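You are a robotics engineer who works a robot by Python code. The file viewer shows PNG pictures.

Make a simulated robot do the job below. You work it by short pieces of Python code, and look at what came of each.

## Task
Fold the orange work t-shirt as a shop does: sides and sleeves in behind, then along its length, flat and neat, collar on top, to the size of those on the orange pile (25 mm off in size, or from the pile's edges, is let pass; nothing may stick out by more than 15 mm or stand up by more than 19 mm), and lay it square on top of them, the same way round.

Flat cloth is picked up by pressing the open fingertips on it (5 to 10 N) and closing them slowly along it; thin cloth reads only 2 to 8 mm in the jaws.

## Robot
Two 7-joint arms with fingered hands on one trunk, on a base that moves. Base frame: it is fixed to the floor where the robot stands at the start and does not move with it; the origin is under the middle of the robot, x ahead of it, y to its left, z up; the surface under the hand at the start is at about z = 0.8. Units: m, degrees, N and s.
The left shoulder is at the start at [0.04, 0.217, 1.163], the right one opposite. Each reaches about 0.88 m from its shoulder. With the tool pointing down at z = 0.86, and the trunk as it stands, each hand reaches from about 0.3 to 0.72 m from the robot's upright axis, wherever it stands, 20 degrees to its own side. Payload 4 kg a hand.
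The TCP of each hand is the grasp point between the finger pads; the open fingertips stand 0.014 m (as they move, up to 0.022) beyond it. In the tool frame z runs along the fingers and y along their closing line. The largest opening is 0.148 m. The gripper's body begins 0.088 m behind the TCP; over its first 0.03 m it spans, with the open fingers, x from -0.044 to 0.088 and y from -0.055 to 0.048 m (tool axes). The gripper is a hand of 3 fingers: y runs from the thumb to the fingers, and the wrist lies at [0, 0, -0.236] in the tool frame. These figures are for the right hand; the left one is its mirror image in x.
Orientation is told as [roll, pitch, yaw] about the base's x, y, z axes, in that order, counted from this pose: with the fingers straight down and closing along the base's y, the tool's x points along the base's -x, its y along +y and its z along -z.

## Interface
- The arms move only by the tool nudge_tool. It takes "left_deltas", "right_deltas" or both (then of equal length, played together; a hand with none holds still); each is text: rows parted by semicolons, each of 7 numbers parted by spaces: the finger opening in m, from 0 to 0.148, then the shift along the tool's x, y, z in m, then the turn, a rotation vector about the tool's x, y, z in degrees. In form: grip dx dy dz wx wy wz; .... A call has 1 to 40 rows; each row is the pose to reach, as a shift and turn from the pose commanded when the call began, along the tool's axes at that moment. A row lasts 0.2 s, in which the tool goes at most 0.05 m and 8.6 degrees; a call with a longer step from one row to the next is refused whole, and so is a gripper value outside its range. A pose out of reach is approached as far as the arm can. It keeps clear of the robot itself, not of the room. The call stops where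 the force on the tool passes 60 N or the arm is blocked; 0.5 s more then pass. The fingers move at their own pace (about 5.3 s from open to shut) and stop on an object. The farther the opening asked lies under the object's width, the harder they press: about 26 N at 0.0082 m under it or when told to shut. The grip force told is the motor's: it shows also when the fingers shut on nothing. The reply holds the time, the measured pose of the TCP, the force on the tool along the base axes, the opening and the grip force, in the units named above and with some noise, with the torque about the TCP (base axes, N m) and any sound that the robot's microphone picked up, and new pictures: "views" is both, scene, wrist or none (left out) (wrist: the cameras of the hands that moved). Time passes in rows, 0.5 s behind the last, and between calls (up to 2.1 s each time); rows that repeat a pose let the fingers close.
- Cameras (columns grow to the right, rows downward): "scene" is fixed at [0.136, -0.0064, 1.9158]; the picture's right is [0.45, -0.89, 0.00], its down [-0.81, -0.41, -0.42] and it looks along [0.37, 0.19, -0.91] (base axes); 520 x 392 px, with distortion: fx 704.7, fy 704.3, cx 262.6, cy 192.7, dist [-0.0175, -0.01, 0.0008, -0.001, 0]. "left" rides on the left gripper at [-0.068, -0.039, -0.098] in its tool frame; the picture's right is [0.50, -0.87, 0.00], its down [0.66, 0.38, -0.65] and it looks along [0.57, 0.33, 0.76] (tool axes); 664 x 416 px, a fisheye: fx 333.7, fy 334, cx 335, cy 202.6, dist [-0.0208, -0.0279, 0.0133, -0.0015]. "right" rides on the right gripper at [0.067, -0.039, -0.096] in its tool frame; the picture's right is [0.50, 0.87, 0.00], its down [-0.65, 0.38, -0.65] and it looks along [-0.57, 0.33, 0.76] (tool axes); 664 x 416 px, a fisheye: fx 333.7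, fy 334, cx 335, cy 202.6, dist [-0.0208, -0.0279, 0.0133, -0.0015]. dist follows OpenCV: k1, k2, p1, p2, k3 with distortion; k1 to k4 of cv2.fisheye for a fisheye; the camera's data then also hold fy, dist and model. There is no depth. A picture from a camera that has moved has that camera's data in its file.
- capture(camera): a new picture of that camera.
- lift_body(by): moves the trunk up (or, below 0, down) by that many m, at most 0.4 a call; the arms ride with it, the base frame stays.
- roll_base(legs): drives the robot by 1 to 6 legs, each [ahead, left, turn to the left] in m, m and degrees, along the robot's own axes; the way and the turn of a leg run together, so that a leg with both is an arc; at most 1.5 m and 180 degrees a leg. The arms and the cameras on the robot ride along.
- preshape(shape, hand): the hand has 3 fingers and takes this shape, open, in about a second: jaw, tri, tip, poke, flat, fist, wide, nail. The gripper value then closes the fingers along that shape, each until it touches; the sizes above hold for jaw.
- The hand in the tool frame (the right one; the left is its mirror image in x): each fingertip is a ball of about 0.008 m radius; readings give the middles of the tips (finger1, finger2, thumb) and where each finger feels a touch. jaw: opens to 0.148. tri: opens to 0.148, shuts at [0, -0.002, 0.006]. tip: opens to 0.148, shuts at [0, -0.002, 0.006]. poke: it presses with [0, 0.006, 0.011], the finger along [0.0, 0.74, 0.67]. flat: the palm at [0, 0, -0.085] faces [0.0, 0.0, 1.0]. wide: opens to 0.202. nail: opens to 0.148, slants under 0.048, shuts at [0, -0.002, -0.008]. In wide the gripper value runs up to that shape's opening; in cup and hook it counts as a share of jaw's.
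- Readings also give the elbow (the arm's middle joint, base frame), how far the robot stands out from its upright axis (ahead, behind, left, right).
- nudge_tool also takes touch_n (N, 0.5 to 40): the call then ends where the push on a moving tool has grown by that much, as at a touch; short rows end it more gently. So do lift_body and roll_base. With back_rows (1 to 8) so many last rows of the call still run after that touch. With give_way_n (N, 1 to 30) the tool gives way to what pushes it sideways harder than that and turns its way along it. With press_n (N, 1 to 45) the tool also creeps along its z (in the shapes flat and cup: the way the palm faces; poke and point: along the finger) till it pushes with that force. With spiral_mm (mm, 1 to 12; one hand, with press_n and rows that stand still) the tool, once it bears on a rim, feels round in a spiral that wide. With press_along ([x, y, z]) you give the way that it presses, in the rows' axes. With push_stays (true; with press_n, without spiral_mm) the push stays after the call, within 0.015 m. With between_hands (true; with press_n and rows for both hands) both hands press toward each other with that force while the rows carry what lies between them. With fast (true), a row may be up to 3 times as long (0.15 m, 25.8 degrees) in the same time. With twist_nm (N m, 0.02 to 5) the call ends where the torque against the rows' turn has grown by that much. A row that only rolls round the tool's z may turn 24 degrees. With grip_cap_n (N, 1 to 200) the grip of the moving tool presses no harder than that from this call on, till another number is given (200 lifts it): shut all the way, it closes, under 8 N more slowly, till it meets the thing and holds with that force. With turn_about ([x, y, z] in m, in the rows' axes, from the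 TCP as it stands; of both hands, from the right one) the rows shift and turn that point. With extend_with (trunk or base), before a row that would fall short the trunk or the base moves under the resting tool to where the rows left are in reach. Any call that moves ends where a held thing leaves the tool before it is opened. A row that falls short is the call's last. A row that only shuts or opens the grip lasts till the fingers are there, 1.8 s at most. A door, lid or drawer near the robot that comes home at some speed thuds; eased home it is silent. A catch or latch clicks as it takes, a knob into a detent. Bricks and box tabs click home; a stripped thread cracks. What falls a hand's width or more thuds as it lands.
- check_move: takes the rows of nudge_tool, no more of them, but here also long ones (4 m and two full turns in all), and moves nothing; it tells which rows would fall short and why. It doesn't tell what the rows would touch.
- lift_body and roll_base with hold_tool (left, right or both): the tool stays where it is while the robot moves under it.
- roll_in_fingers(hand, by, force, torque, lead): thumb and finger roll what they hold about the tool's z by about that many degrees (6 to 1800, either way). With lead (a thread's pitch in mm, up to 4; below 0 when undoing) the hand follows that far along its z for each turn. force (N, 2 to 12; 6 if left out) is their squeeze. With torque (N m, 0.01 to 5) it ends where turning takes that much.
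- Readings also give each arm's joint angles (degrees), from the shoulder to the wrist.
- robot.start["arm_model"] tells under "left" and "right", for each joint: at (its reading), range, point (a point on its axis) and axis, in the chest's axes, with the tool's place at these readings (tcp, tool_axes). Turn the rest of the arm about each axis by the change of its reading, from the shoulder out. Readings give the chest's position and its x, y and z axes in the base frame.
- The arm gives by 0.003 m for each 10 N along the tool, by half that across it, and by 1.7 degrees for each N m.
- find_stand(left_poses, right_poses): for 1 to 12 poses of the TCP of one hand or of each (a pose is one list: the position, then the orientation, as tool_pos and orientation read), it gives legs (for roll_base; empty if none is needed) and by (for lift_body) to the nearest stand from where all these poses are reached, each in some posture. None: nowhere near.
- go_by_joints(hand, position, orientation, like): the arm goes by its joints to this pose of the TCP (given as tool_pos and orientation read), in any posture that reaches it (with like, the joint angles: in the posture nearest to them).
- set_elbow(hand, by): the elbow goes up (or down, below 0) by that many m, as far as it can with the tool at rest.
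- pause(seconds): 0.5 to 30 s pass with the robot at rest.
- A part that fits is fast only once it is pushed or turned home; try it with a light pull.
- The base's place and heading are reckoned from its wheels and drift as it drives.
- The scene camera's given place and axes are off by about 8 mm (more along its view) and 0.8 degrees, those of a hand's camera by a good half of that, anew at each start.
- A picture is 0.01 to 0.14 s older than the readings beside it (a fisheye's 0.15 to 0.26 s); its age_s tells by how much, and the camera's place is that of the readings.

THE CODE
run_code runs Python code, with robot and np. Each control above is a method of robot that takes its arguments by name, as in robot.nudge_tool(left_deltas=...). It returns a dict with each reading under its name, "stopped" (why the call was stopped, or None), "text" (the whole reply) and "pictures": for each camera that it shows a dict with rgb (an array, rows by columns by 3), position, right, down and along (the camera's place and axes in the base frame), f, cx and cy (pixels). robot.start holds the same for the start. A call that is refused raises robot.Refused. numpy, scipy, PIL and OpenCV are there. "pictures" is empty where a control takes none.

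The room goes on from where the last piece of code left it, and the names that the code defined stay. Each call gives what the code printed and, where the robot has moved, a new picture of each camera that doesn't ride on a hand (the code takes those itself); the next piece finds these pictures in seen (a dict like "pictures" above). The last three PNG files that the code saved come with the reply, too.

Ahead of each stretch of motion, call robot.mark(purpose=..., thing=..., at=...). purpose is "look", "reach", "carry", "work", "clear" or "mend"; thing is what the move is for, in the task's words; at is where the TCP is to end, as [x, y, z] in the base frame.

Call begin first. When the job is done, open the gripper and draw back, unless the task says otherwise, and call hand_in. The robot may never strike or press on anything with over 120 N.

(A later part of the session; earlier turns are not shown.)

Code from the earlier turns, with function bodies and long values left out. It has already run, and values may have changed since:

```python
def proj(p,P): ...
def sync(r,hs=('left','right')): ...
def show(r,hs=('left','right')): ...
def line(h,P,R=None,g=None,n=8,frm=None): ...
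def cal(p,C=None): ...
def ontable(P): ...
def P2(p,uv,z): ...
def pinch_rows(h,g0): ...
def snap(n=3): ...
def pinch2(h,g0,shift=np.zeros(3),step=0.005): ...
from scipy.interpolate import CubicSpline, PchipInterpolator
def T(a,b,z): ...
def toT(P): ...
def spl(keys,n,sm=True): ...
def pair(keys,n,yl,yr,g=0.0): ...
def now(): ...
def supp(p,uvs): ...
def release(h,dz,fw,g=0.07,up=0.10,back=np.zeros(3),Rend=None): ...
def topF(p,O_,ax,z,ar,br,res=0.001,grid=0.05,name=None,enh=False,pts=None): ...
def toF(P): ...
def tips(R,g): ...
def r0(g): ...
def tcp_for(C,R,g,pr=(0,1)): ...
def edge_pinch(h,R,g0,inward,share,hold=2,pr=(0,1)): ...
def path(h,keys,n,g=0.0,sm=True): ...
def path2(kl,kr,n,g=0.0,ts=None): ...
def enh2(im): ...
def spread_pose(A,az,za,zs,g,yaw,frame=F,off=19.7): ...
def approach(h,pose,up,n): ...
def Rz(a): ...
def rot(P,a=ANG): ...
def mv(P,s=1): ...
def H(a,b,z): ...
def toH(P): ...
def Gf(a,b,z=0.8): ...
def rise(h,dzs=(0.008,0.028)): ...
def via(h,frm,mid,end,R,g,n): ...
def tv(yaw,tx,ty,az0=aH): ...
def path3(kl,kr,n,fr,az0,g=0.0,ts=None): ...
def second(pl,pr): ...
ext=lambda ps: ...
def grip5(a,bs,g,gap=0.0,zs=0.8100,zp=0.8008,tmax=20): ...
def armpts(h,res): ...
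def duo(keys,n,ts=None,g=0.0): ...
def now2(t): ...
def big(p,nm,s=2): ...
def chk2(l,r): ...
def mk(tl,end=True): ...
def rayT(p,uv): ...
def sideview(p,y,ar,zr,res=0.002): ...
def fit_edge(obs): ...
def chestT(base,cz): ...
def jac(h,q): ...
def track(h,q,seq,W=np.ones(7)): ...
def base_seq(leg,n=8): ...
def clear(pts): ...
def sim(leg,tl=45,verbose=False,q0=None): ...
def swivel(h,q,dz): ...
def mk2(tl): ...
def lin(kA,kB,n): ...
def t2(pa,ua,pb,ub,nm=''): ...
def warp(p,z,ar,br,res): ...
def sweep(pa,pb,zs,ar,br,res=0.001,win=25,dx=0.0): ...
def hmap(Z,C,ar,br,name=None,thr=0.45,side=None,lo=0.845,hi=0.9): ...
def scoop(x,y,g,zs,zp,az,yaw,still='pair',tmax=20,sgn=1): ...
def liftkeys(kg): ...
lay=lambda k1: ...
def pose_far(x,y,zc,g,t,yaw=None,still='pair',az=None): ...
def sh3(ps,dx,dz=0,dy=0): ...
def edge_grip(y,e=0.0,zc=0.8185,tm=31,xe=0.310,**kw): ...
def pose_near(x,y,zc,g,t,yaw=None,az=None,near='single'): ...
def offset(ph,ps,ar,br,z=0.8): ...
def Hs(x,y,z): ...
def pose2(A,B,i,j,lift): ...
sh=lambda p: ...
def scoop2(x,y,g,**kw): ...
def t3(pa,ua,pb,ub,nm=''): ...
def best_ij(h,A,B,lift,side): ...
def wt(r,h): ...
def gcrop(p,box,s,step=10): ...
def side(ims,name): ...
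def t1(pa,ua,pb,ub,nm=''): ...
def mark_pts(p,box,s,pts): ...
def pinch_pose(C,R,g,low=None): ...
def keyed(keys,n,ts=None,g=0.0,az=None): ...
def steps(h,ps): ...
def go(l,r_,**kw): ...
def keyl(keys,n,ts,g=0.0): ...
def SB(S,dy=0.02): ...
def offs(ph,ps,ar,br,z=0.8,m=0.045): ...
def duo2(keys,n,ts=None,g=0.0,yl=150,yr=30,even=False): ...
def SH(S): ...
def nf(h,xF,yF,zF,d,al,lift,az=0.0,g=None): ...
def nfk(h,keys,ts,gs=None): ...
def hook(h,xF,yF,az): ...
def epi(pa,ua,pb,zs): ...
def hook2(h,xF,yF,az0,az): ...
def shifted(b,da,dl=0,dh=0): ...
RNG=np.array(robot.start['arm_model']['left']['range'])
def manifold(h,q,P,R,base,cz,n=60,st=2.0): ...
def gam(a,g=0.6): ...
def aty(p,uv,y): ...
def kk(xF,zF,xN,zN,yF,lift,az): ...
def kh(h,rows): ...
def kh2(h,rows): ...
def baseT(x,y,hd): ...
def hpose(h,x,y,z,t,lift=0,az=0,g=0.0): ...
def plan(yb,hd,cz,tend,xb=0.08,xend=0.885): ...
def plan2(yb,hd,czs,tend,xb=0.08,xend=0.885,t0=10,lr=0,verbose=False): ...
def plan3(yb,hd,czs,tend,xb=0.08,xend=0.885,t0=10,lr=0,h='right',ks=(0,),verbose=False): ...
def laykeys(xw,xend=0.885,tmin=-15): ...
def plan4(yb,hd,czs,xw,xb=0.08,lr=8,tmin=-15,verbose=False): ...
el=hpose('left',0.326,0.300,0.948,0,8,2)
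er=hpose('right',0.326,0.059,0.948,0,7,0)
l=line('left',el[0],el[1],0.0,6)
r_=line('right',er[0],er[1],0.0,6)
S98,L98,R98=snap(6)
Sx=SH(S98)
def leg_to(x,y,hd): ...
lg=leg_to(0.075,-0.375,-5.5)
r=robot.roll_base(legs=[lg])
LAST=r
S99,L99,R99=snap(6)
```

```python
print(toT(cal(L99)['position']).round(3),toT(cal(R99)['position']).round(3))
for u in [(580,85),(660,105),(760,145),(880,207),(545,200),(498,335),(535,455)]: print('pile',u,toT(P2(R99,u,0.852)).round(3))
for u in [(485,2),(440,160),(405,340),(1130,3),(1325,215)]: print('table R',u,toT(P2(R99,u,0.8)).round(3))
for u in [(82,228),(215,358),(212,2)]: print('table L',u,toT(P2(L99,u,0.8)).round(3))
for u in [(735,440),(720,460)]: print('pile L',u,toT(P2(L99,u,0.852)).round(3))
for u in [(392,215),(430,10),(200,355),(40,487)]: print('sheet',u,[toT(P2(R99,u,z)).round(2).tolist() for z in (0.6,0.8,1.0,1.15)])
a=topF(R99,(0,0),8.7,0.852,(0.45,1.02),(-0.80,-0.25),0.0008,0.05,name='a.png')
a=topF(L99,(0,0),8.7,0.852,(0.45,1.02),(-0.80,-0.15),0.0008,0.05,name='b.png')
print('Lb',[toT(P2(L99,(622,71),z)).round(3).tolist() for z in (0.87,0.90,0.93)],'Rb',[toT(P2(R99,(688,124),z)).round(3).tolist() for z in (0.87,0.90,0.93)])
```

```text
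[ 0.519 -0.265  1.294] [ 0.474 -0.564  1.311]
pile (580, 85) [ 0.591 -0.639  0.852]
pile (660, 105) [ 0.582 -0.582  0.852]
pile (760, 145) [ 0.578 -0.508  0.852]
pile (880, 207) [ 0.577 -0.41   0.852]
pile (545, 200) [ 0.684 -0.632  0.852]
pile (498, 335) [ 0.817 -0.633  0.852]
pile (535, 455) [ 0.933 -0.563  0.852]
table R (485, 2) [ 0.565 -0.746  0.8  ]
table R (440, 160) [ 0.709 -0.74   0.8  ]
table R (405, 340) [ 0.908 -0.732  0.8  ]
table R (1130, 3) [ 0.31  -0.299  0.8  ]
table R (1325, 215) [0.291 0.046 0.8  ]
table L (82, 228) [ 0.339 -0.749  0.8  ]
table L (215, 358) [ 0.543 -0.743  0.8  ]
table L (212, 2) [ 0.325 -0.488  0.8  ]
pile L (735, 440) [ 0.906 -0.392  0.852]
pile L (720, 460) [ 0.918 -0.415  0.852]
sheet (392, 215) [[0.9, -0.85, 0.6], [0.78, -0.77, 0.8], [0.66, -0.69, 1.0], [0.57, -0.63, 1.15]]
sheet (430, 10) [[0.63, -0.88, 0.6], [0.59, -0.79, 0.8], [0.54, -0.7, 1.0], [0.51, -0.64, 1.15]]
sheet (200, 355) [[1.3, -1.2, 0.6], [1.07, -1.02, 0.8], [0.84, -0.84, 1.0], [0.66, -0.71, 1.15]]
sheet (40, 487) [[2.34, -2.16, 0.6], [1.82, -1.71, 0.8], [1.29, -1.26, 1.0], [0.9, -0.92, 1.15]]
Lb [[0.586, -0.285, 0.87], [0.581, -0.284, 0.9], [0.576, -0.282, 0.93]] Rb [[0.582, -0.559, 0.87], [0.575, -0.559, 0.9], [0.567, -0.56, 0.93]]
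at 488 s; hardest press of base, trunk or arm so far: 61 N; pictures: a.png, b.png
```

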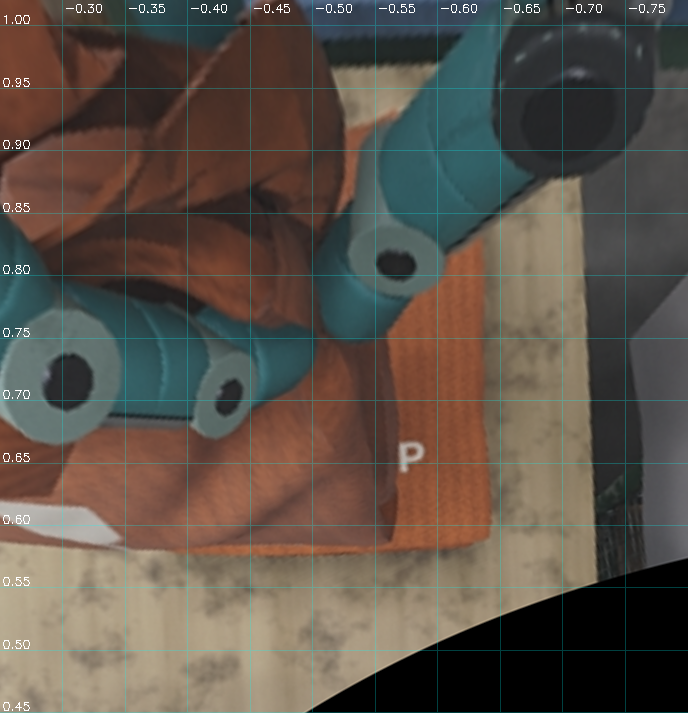

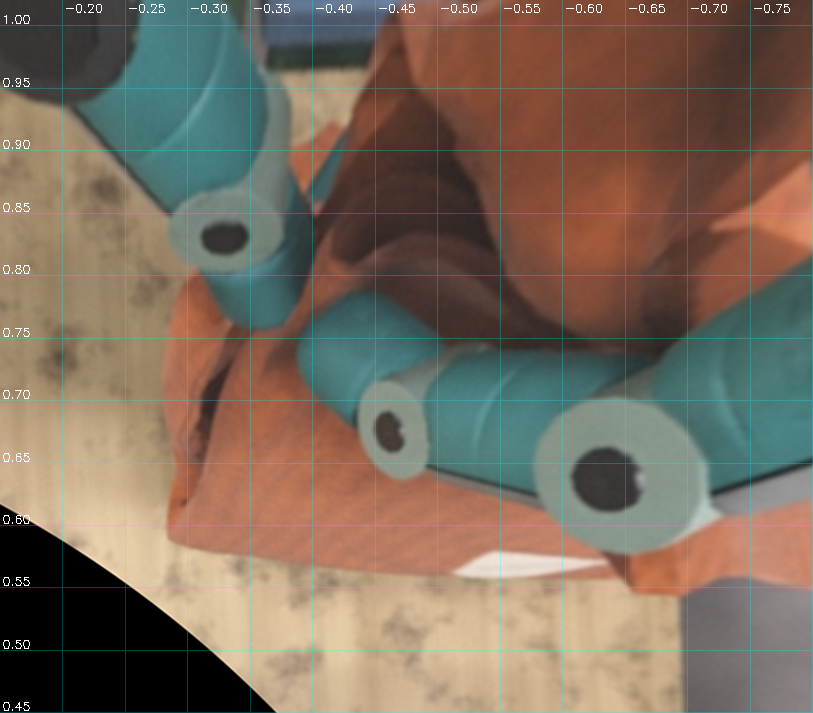

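```python
def clear(pts):
    seg=np.vstack([np.linspace(pts[i],pts[i+1],6) for i in (1,2,3,4)])
    dy=np.maximum(seg[:,1]+0.826,0); dz=np.maximum(seg[:,2]-1.19,0); dx=np.maximum(0.13-seg[:,0],0)
    return np.sqrt(dy**2+dz**2+dx**2).min()
def two(keys,ts,g=0.0):
    "keys: cx,cy,z,az,sep,tilt,liftL,liftR"
    K=PchipInterpolator(ts,np.array(keys,float))(np.arange(1,ts[-1]+1)); l=[];r=[]
    for cx,cy,z,az,s,t,ll,lr in K:
        a=np.radians(az); dx,dy=-np.sin(a)*s/2,np.cos(a)*s/2
        l.append(hpose('left',cx+dx,cy+dy,z,t,ll,az+2,g)); r.append(hpose('right',cx-dx,cy-dy,z,t,lr,az,g))
    return l,r
def sim(l,r,every=4,cz=None,q0=None):
    bb=np.array(LAST['robot x, y, heading']); cz=LAST['chest position'][2] if cz is None else cz; out={}
    for h,ps in (('left',l),('right',r)):
        if ps is None: continue
        tr=track(h,LAST[h+'_joint angles'] if q0 is None else q0[h],[(P,R,bb,cz) for P,R,g in ps]); Q=np.array([t[0] for t in tr]); mg=np.minimum(Q-RNG[:,0],RNG[:,1]-Q).min(0)
        print(h,'j4min',Q[:,3].min().round(),'err',round(max(t[2] for t in tr),4),'margin',mg.min().round(),'j',mg.argmin()+1,'clear',round(min(clear(t[1]) for t in tr),3),'end',Q[-1].round(0))
        if h=='right': print([round(float(clear(t[1])),3) for t in tr[::every]])
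        out[h]=Q[-1]
    return out
K0=[0.5668,-0.4225,1.198,-5.4,0.241,0,8,7]
KA=[K0,[0.562,-0.49,1.19,-2.5,0.246,-12,8,7],[0.563,-0.507,1.172,-1.5,0.249,-17,8,7]]
KB=[KA[-1],[0.578,-0.507,1.150,-1,0.249,-17,8,7],[0.635,-0.506,1.122,0.5,0.249,-14,8,7],[0.70,-0.504,1.075,1.6,0.249,0,8,7]]
KC=[KB[-1],[0.77,-0.502,1.008,1.6,0.249,17,8,7],[0.825,-0.500,0.95,1.6,0.249,30,8,7],[0.858,-0.499,0.91,1.6,0.249,39,8,7],[0.872,-0.499,0.893,1.6,0.249,42,8,7]]
lA,rA=two(KA,[0,5,9]); lB,rB=two(KB,[0,3,7,11]); lC,rC=two(KC,[0,5,10,14,17])
print(steps('left',lA+lB+lC),steps('right',rA+rB+rC))
sim(lA+lB+lC,rA+rB+rC,2)
print(chk2(lA+lB+lC,rA+rB+rC))
```

```text
(np.float64(0.021), np.float64(4.7)) (np.float64(0.0218), np.float64(4.7))
left j4min 19.0 err 0.0 margin 12.0 j 2 clear 0.413 end [  80.  -11. -108.   19. -135.   62.  133.]
right j4min 33.0 err 0.0 margin 22.0 j 3 clear 0.137 end [  81.   10. -101.   33. -124.   46.  112.]
[0.199, 0.197, 0.198, 0.198, 0.197, 0.195, 0.197, 0.205, 0.212, 0.201, 0.178, 0.16, 0.146, 0.138, 0.137, 0.14, 0.147, 0.158, 0.168]
every row is in reach
at 488 s; hardest press of base, trunk or arm so far: 61 N; pictures: scene
```

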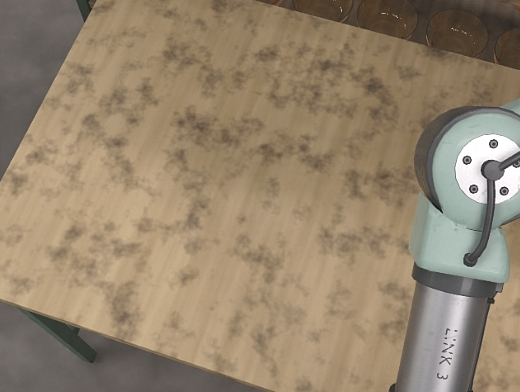

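```python
robot.mark(purpose='carry',thing='orange work t-shirt',at=list(map(float,rC[-1][0])))
r=go(lA,rA)
for h in ('left','right'): print(h,wt(r,h))
print('elbow',toT(np.array(r['right_elbow'])).round(3))
snap(12); S100,L100,R100=snap(6)
big(L100,'b'); big(R100,'c')
```

```text
t 491.4 stopped None
left [0.6177, -0.2861, 1.1788] [-7.8, -17.1, -171.2] F [0.0, -0.8, -1.4] gap 0.0171 gf 26.2 q [119.5, 3.3, -107.4, 57.2, -102.5, 141.6, 91.8]
   tips [[-0.0101, 0.0058, 0.0031], [0.0088, 0.0025, 0.0019], [0.0002, -0.0088, 0.002]] elbow [0.477, -0.121, 1.37]
right [0.6506, -0.5426, 1.1786] [-7.2, 16.8, 7.3] F [0.7, 2.5, -0.7] gap 0.0118 gf 25.9 q [126.3, 21.9, -121.9, 67.2, -102.6, 137.0, 69.1]
   tips [[0.0091, 0.0054, 0.0048], [-0.0098, 0.004, 0.0037], [-0.0003, -0.0088, 0.0042]] elbow [0.475, -0.66, 1.3911]
base [0.1274, -0.3508, 3.3] chest [0.1327, -0.3509, 1.1966]
   left joints allow a turn about the tool's z of [260.0, -90.0]
   right joints allow a turn about the tool's z of [120.0, -240.0]
   hardest press of base, trunk or arm so far 61 N
   stops so far 1
left [array([ 0.5751, -0.3784,  1.1741]), array([ 0.5565, -0.3816,  1.1781]), array([ 0.5673, -0.3673,  1.178 ])]
right [array([ 0.5509, -0.6298,  1.176 ]), array([ 0.5693, -0.6315,  1.1718]), array([ 0.5602, -0.644 ,  1.1756])]
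elbow [ 0.37  -0.724  1.391]
at 492 s; hardest press of base, trunk or arm so far: 61 N; pictures: scene, b.png, c.png
```

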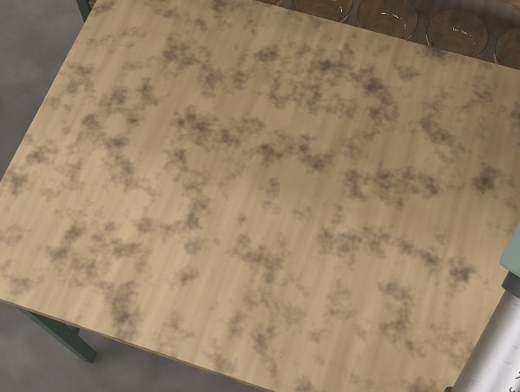

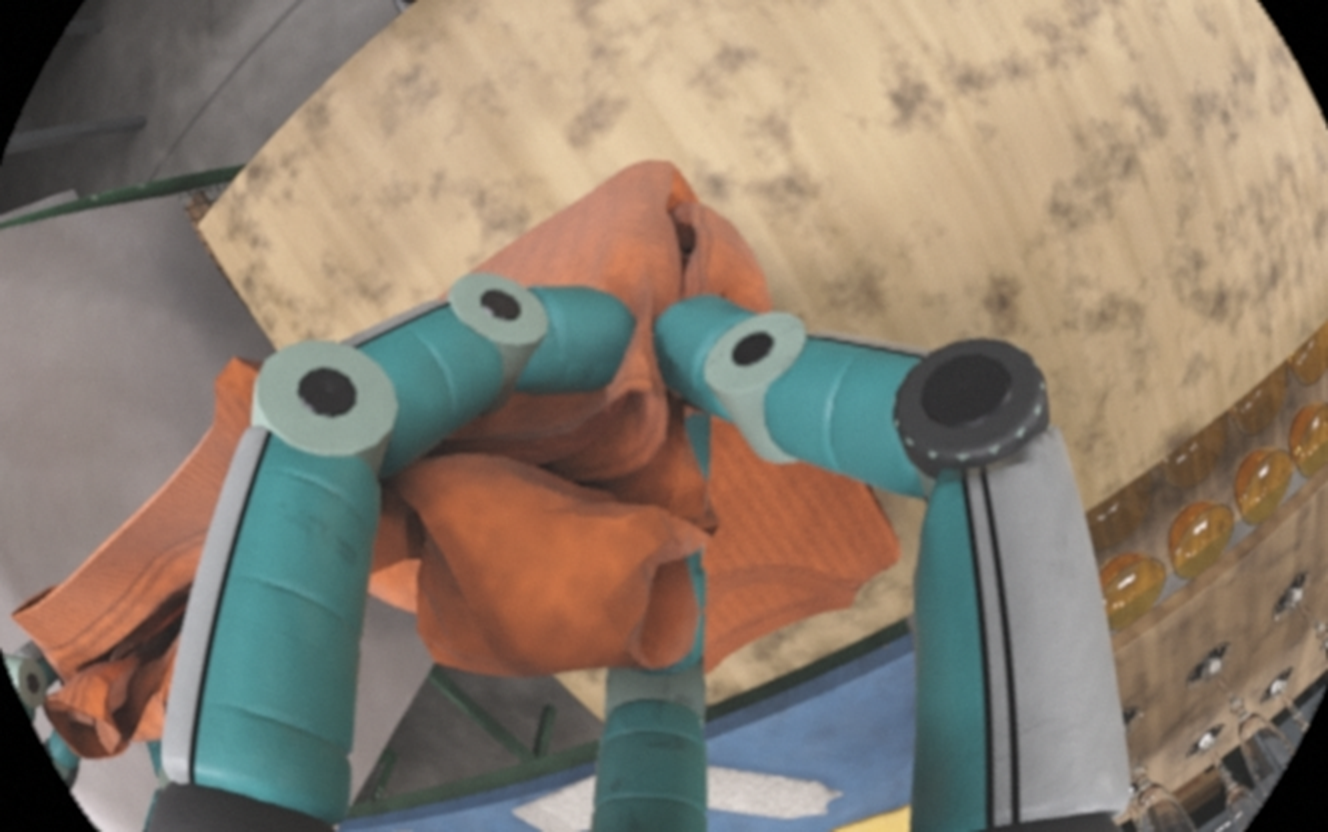

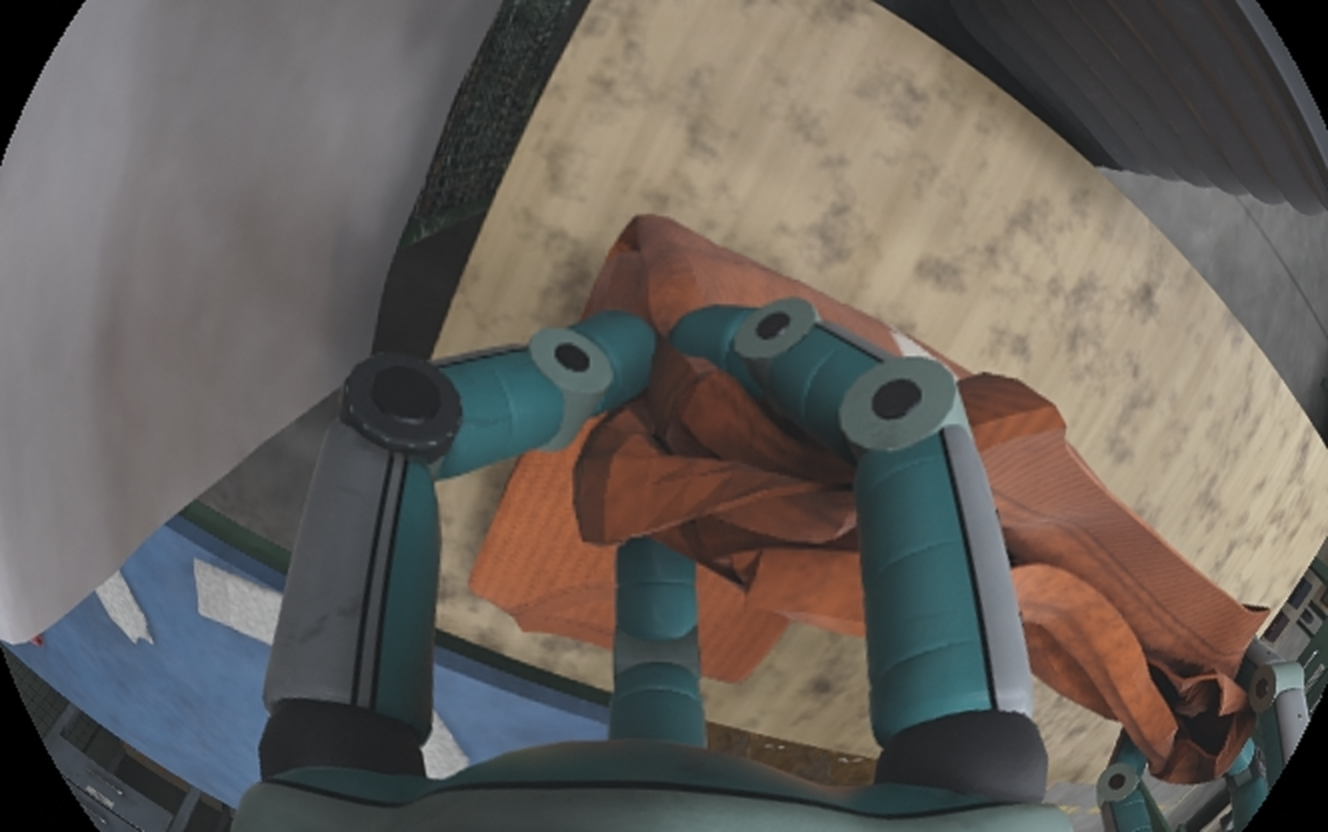

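```python
print(toT(cal(L100)['position']).round(3),toT(cal(R100)['position']).round(3))
print('Lb',[toT(P2(L100,(658,160),z)).round(3).tolist() for z in (0.86,0.88,0.90)],'Rb',[toT(P2(R100,(640,214),z)).round(3).tolist() for z in (0.86,0.88,0.90)])
print('L silhouette',[toT(P2(L100,u,0.87)).round(3).tolist() for u in [(560,210),(480,268)]],'R sil',[toT(P2(R100,u,0.87)).round(3).tolist() for u in [(720,245),(880,320),(960,378)]])
for u in [(470,590),(520,455),(522,630),(735,682),(790,622)]: print('pile R',u,toT(P2(R100,u,0.852)).round(3))
for u in [(900,560),(868,486),(852,604),(740,645)]: print('pile L',u,toT(P2(L100,u,0.852)).round(3))
a=topF(R100,(0,0),8.7,0.852,(0.45,1.02),(-0.75,-0.3),0.0008,0.05)
b=topF(L100,(0,0),8.7,0.852,(0.45,1.02),(-0.75,-0.3),0.0008,0.05)
side([b,a],'a.png')
side([gam(gcrop(L100,(260,60,420,190),5),0.8),gam(gcrop(R100,(270,80,430,210),5),0.8)],'b.png')
```

```text
[ 0.535 -0.349  1.286] [ 0.518 -0.66   1.305]
Lb [[0.535, -0.375, 0.86], [0.535, -0.373, 0.88], [0.535, -0.372, 0.9]] Rb [[0.562, -0.642, 0.86], [0.56, -0.643, 0.88], [0.558, -0.643, 0.9]]
L silhouette [[0.53, -0.443, 0.87], [0.533, -0.509, 0.87]] R sil [[0.554, -0.586, 0.87], [0.542, -0.461, 0.87], [0.546, -0.377, 0.87]]
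pile R (470, 590) [ 0.912 -0.626  0.852]
pile R (520, 455) [ 0.766 -0.638  0.852]
pile R (522, 630) [ 0.932 -0.568  0.852]
pile R (735, 682) [ 0.9   -0.36   0.852]
pile R (790, 622) [ 0.81  -0.357  0.852]
pile L (900, 560) [ 0.899 -0.36   0.852]
pile L (868, 486) [ 0.818 -0.357  0.852]
pile L (852, 604) [ 0.921 -0.414  0.852]
pile L (740, 645) [ 0.913 -0.518  0.852]
at 492 s; hardest press of base, trunk or arm so far: 61 N; pictures: a.png, b.png
```

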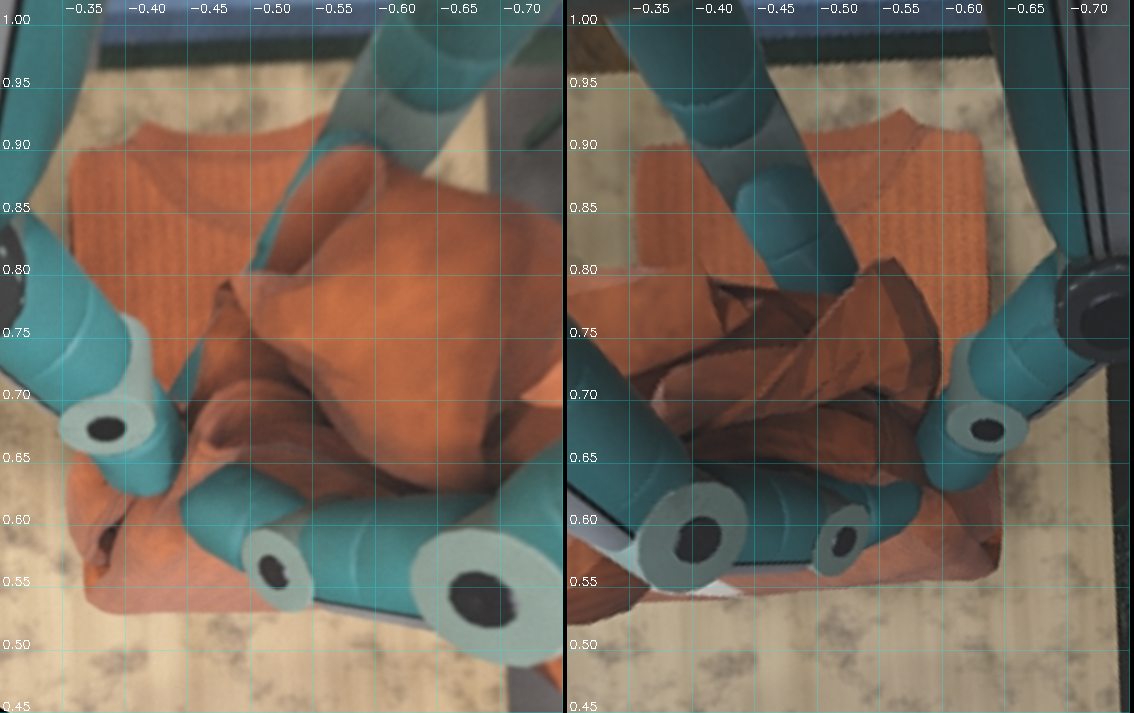

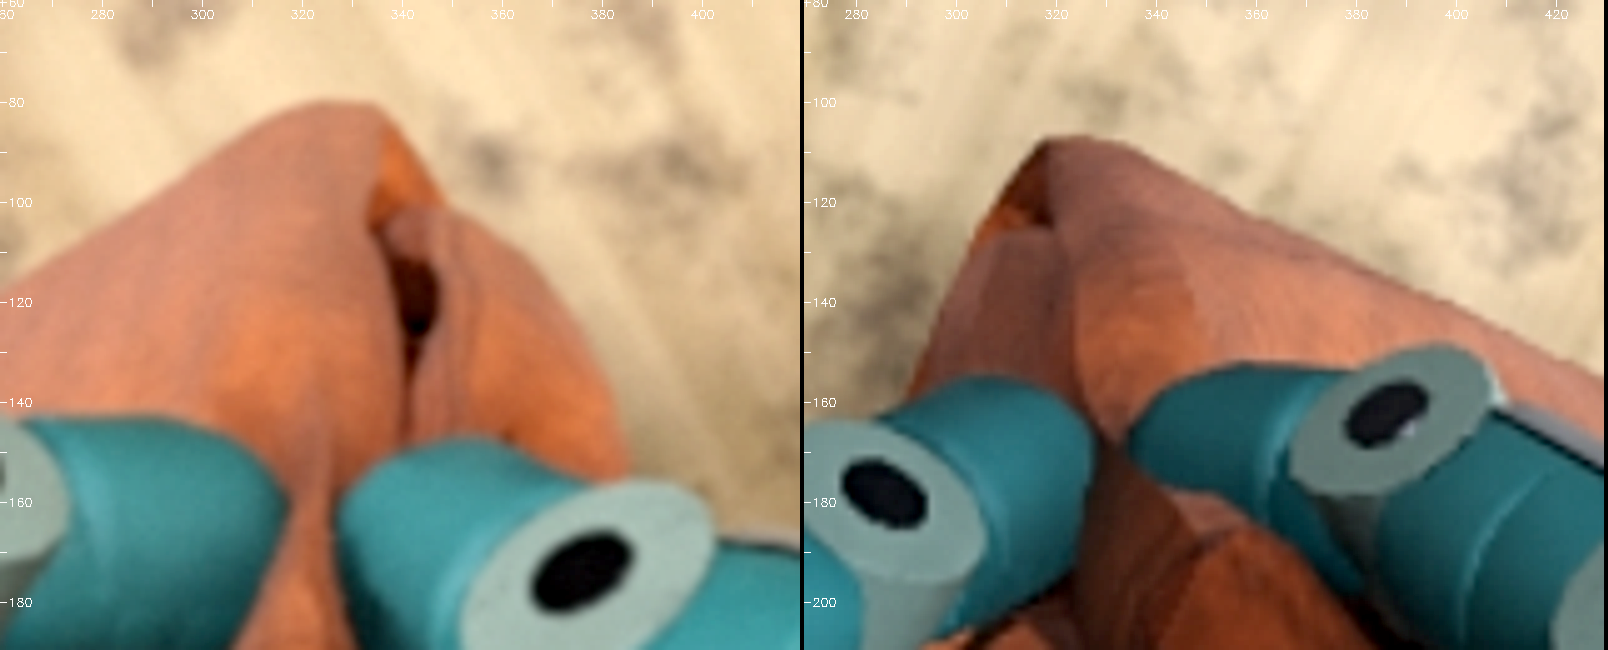

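```python
KB=[[0.563,-0.507,1.174,-1.5,0.249,-17,8,7],[0.588,-0.504,1.170,-3,0.249,-17,8,7],[0.603,-0.503,1.150,-2.5,0.249,-15,8,7],[0.655,-0.502,1.120,0,0.249,-7,8,7],[0.712,-0.501,1.075,1.5,0.249,5,8,7]]
lB,rB=two(KB,[0,4,8,13,18])
sim(lB,rB,2)
r=go(lB,rB)
for h in ('left','right'): print(h,wt(r,h))
print('elbow',toT(np.array(r['right_elbow'])).round(3))
snap(3); S101,L101,R101=snap(6)
big(L101,'b'); big(R101,'c')
```

```text
left j4min 39.0 err 0.0 margin 17.0 j 6 clear 0.438 end [ 107.   -1. -107.   43. -113.  115.  102.]
right j4min 46.0 err 0.0 margin 22.0 j 3 clear 0.177 end [ 108.   15. -112.   48. -108.  107.   79.]
[0.201, 0.205, 0.207, 0.203, 0.201, 0.202, 0.201, 0.195, 0.185]
t 495.9 stopped None
left [0.755, -0.2602, 1.0817] [-7.7, 5.0, -167.8] F [0.5, 0.1, -0.9] gap 0.0168 gf 25.9 q [108.1, 0.7, -106.8, 46.9, -112.5, 114.7, 104.6]
   tips [[-0.0101, 0.0058, 0.0031], [0.0088, 0.0025, 0.0019], [0.0002, -0.0088, 0.002]] elbow [0.505, -0.136, 1.302]
right [0.8009, -0.5128, 1.0824] [-7.0, -5.2, 10.3] F [-0.1, 0.1, -0.6] gap 0.0118 gf 26.1 q [109.8, 16.7, -111.8, 51.7, -108.0, 106.4, 81.0]
   tips [[0.0095, 0.0067, 0.0039], [-0.0098, 0.004, 0.0037], [-0.0003, -0.0088, 0.0042]] elbow [0.523, -0.623, 1.308]
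base [0.1274, -0.3508, 3.3] chest [0.1333, -0.351, 1.1966]
   left joints allow a turn about the tool's z of [270.0, -70.0]
   right joints allow a turn about the tool's z of [100.0, -250.0]
   hardest press of base, trunk or arm so far 61 N
   stops so far 1
left [array([ 0.716 , -0.3731,  1.0803]), array([ 0.6976, -0.3773,  1.077 ]), array([ 0.7067, -0.3624,  1.0809])]
right [array([ 0.7049, -0.6221,  1.0769]), array([ 0.7242, -0.6242,  1.0791]), array([ 0.715 , -0.6373,  1.0793])]
elbow [ 0.423 -0.695  1.308]
at 496 s; hardest press of base, trunk or arm so far: 61 N; pictures: scene, b.png, c.png
```

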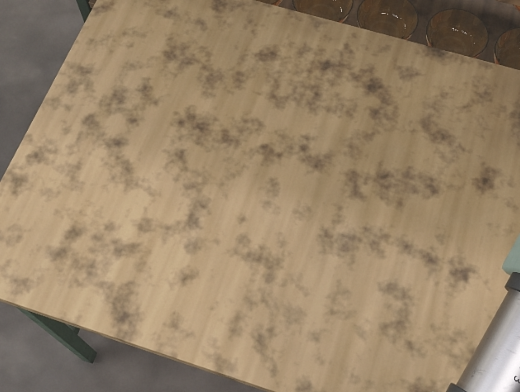

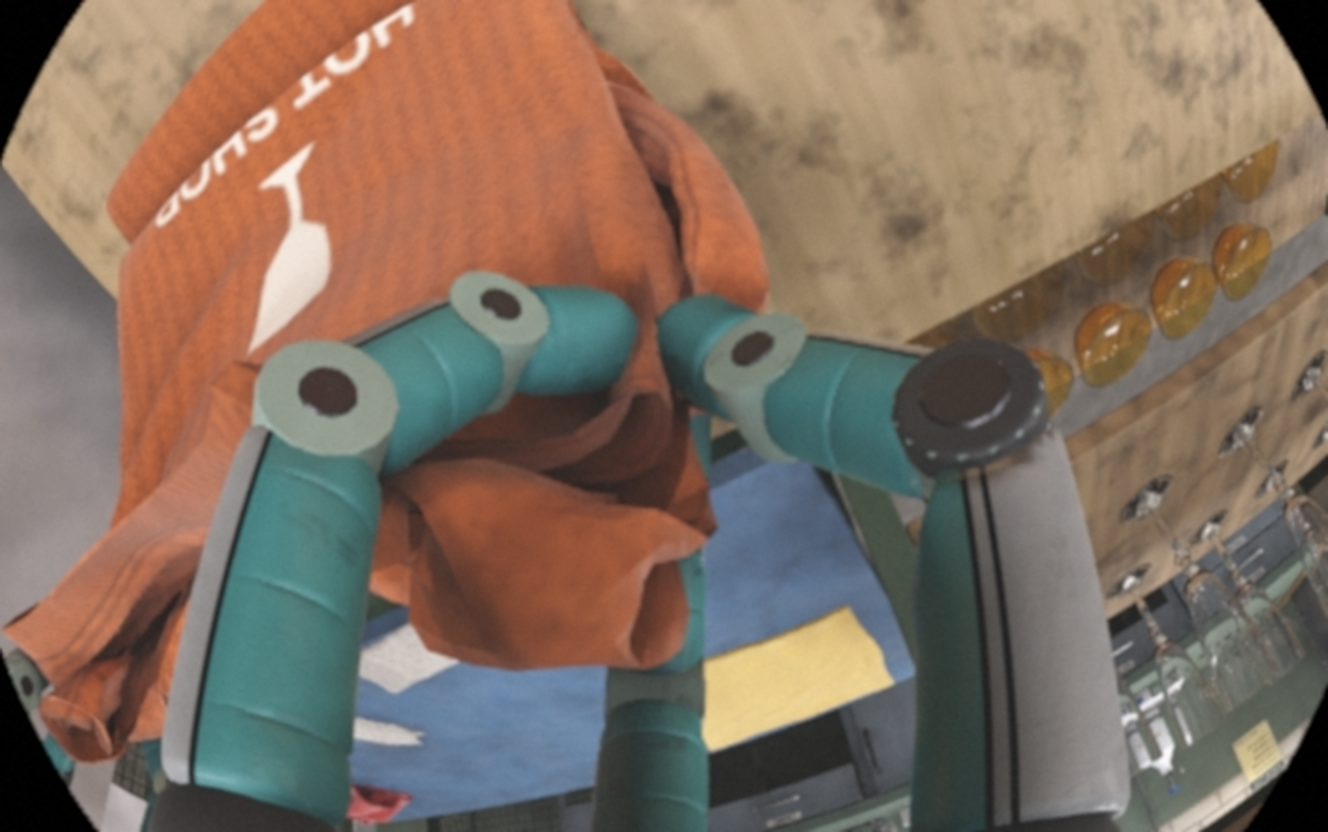

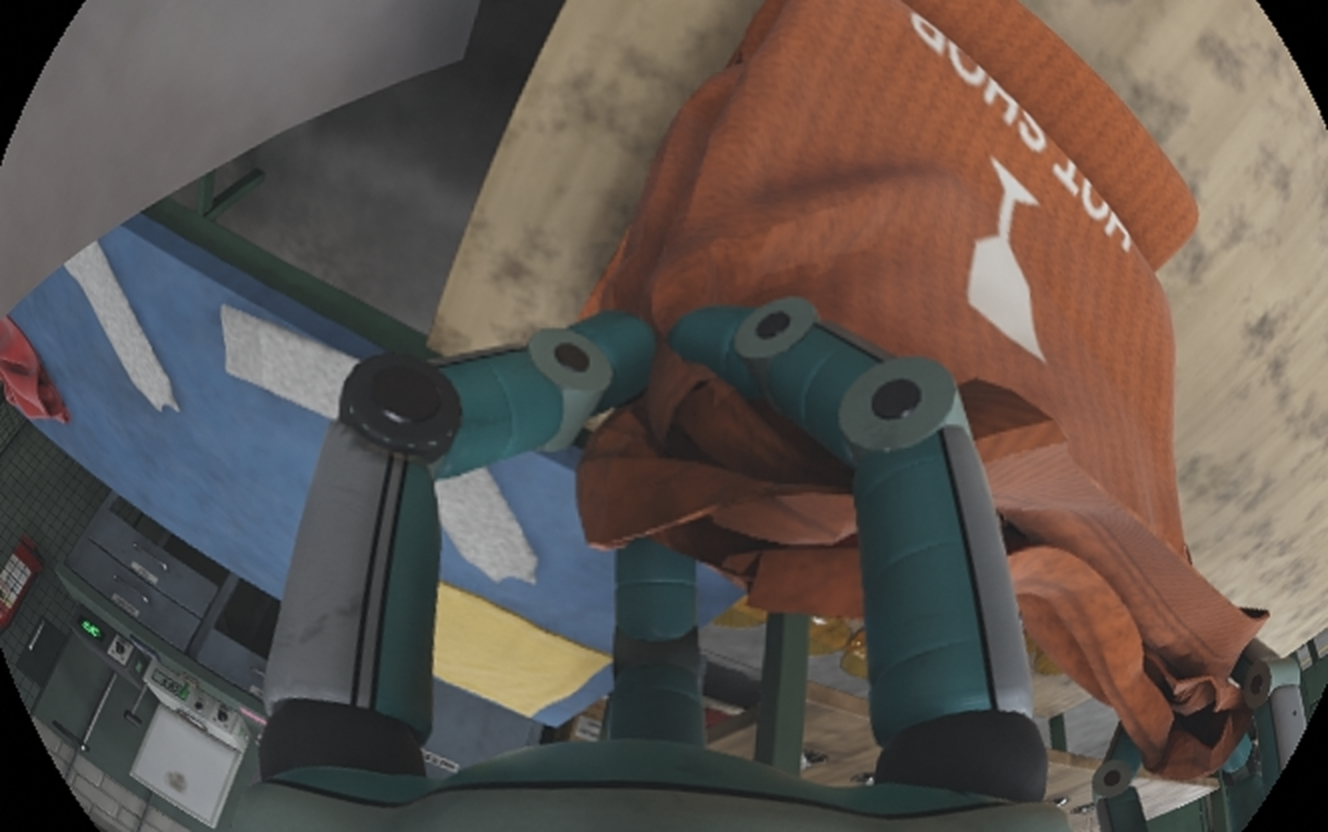

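```python
print(toT(cal(L101)['position']).round(3),toT(cal(R101)['position']).round(3))
a=topF(R101,(0,0),8.7,0.855,(0.52,0.85),(-0.72,-0.3),0.0006,0.05)
b=topF(L101,(0,0),8.7,0.855,(0.52,0.85),(-0.72,-0.3),0.0006,0.05)
side([b,a],'a.png')
side([gam(gcrop(L101,(40,0,330,200),4),0.9)],'b.png')
side([gam(gcrop(R101,(340,0,630,200),4),0.9)],'c.png')
t2(L101,(313,143),R101,(1040,205),'foot L end'); t2(L101,(260,187),R101,(992,157),'foot R end'); t2(L101,(250,350),R101,(1045,360),'?')
```

```text
[ 0.636 -0.347  1.168] [ 0.628 -0.657  1.183]
foot L end [ 0.6552 -0.4843  0.8884] [[-0.3, -0.5], [-0.3, 0.4]]
foot R end [ 0.6544 -0.5205  0.8877] [[-0.4, -0.6], [-0.5, 0.5]]
? [ 0.6856 -0.4993  0.9957] [[-1.0, -1.5], [-1.0, 1.3]]
at 496 s; hardest press of base, trunk or arm so far: 61 N; pictures: a.png, b.png, c.png
```

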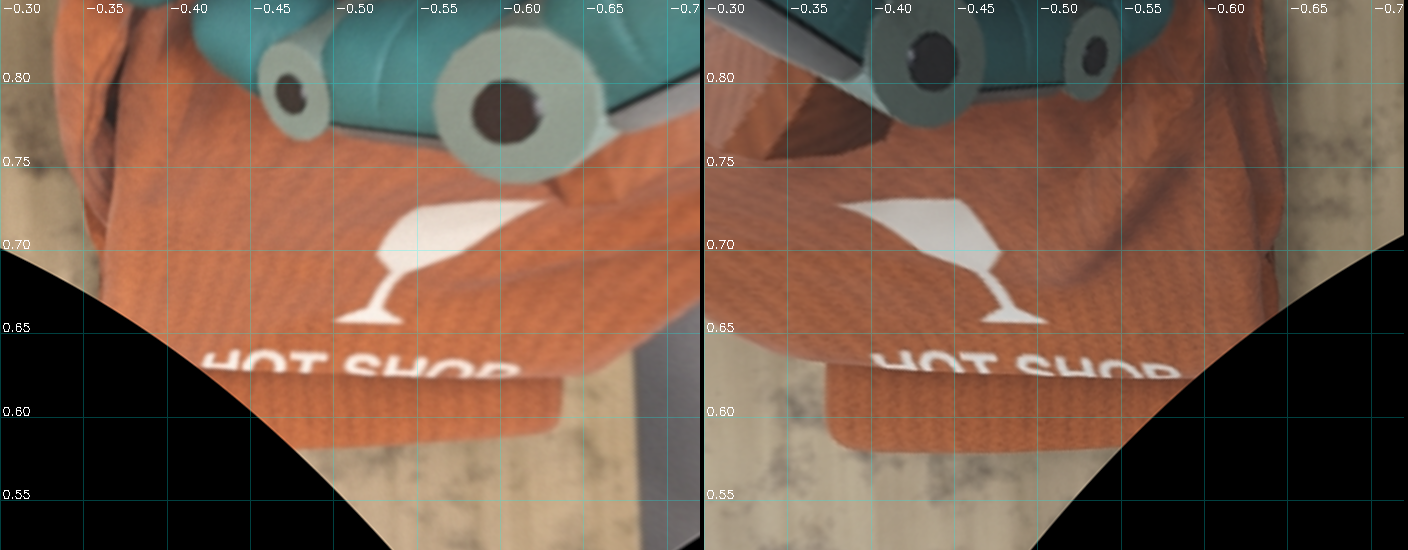

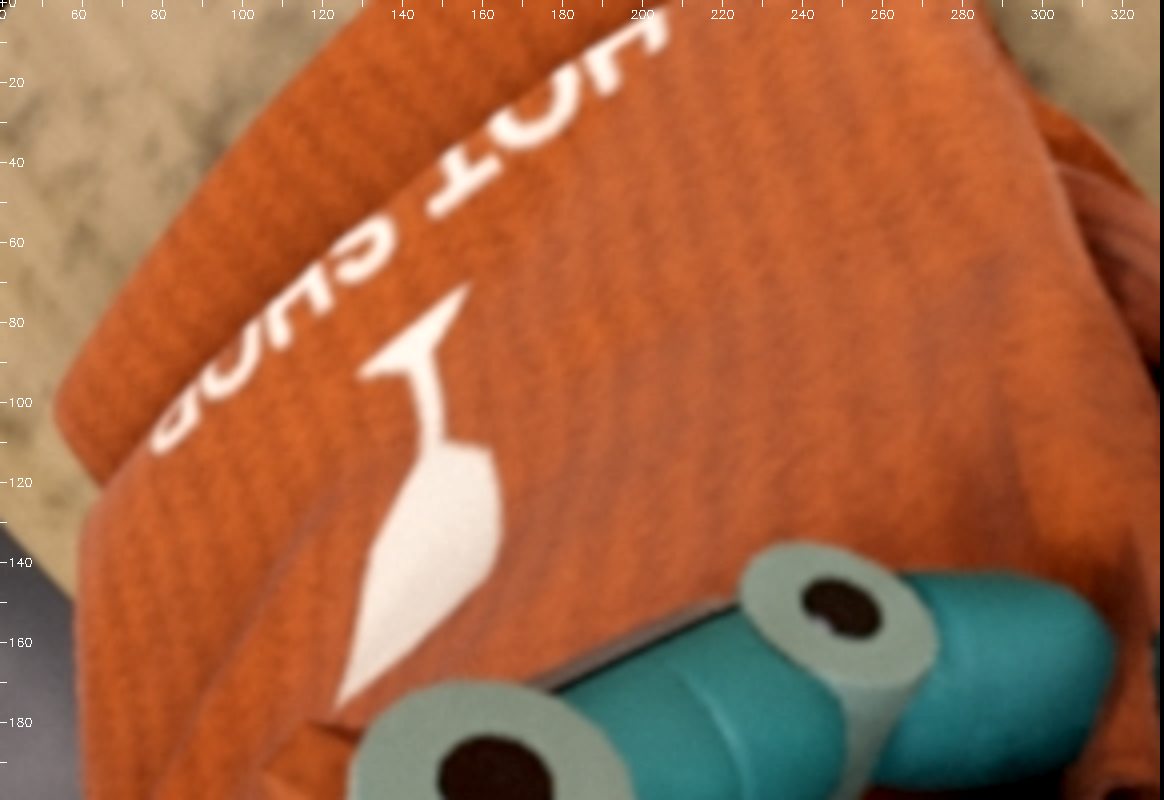

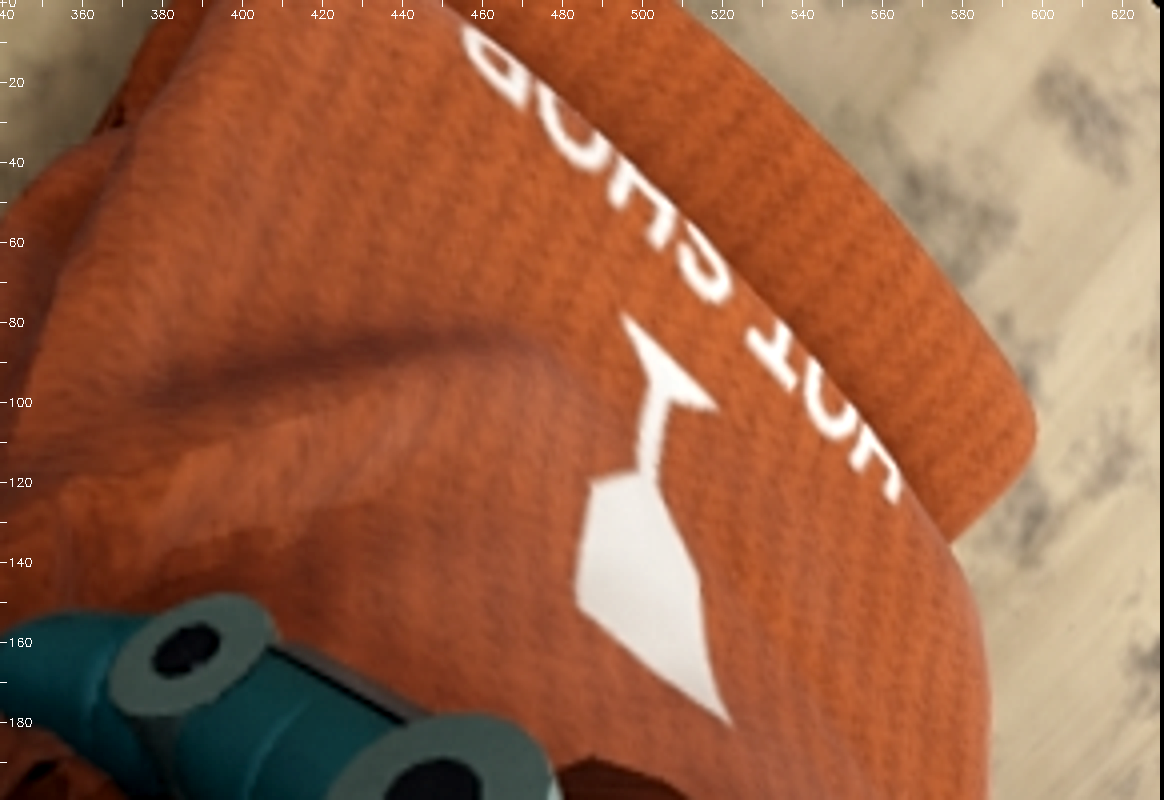

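```python
KU=[[0.712,-0.501,1.076,1.5,0.249,5,8,7],[0.675,-0.502,1.14,1,0.249,-3,8,7],[0.625,-0.503,1.185,0.5,0.249,-10,8,7],[0.57,-0.504,1.19,0,0.249,-15,8,7],[0.525,-0.504,1.17,0,0.249,-17,8,7]]
lU,rU=two(KU,[0,4,8,11,15])
sim(lU,rU,2)
robot.mark(purpose='mend',thing='orange work t-shirt',at=list(map(float,rU[-1][0])))
r=go(lU,rU)
for h in ('left','right'): print(h,wt(r,h))
print('elbow',toT(np.array(r['right_elbow'])).round(3))
snap(10); S102,L102,R102=snap(6)
big(L102,'b'); big(R102,'c')
a=topF(R102,(0,0),8.7,0.87,(0.42,0.8),(-0.75,-0.3),0.0008,0.05)
b=topF(L102,(0,0),8.7,0.87,(0.42,0.8),(-0.75,-0.3),0.0008,0.05)
side([b,a],'a.png')
```

```text
left j4min 31.0 err 0.0 margin 17.0 j 2 clear 0.444 end [ 118.    8. -100.   70. -101.  138.  107.]
right j4min 40.0 err 0.0 margin 22.0 j 3 clear 0.185 end [ 127.   26. -118.   77. -102.  136.   76.]
[0.191, 0.206, 0.215, 0.218, 0.213, 0.205, 0.196, 0.185]
t 499.7 stopped None
left [0.5756, -0.2896, 1.1771] [-7.9, -16.9, -169.4] F [0.7, -0.7, -0.8] gap 0.0165 gf 25.7 q [117.9, 9.0, -98.3, 72.2, -102.1, 138.3, 108.6]
   tips [[-0.0101, 0.0058, 0.0031], [0.0088, 0.0025, 0.0019], [0.0002, -0.0088, 0.002]] elbow [0.477, -0.085, 1.365]
right [0.6151, -0.5449, 1.1771] [-7.0, 16.7, 8.6] F [0.6, 2.4, -1.4] gap 0.0118 gf 26.1 q [127.7, 27.1, -117.8, 79.3, -101.7, 134.8, 77.5]
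   tips [[0.0091, 0.0061, 0.0052], [-0.0098, 0.004, 0.0037], [-0.0003, -0.0088, 0.0042]] elbow [0.462, -0.691, 1.393]
base [0.1274, -0.3508, 3.3] chest [0.1325, -0.3511, 1.1974]
   left joints allow a turn about the tool's z of [280.0, -70.0]
   right joints allow a turn about the tool's z of [110.0, -250.0]
   hardest press of base, trunk or arm so far 61 N
   stops so far 1
left [array([ 0.533 , -0.3753,  1.1724]), array([ 0.5146, -0.379 ,  1.1763]), array([ 0.5248, -0.3643,  1.1763])]
right [array([ 0.5152, -0.6262,  1.1741]), array([ 0.5338, -0.6282,  1.1703]), array([ 0.525 , -0.6409,  1.174 ])]
elbow [ 0.352 -0.753  1.393]
at 501 s; hardest press of base, trunk or arm so far: 61 N; pictures: scene, b.png, c.png, a.png
```

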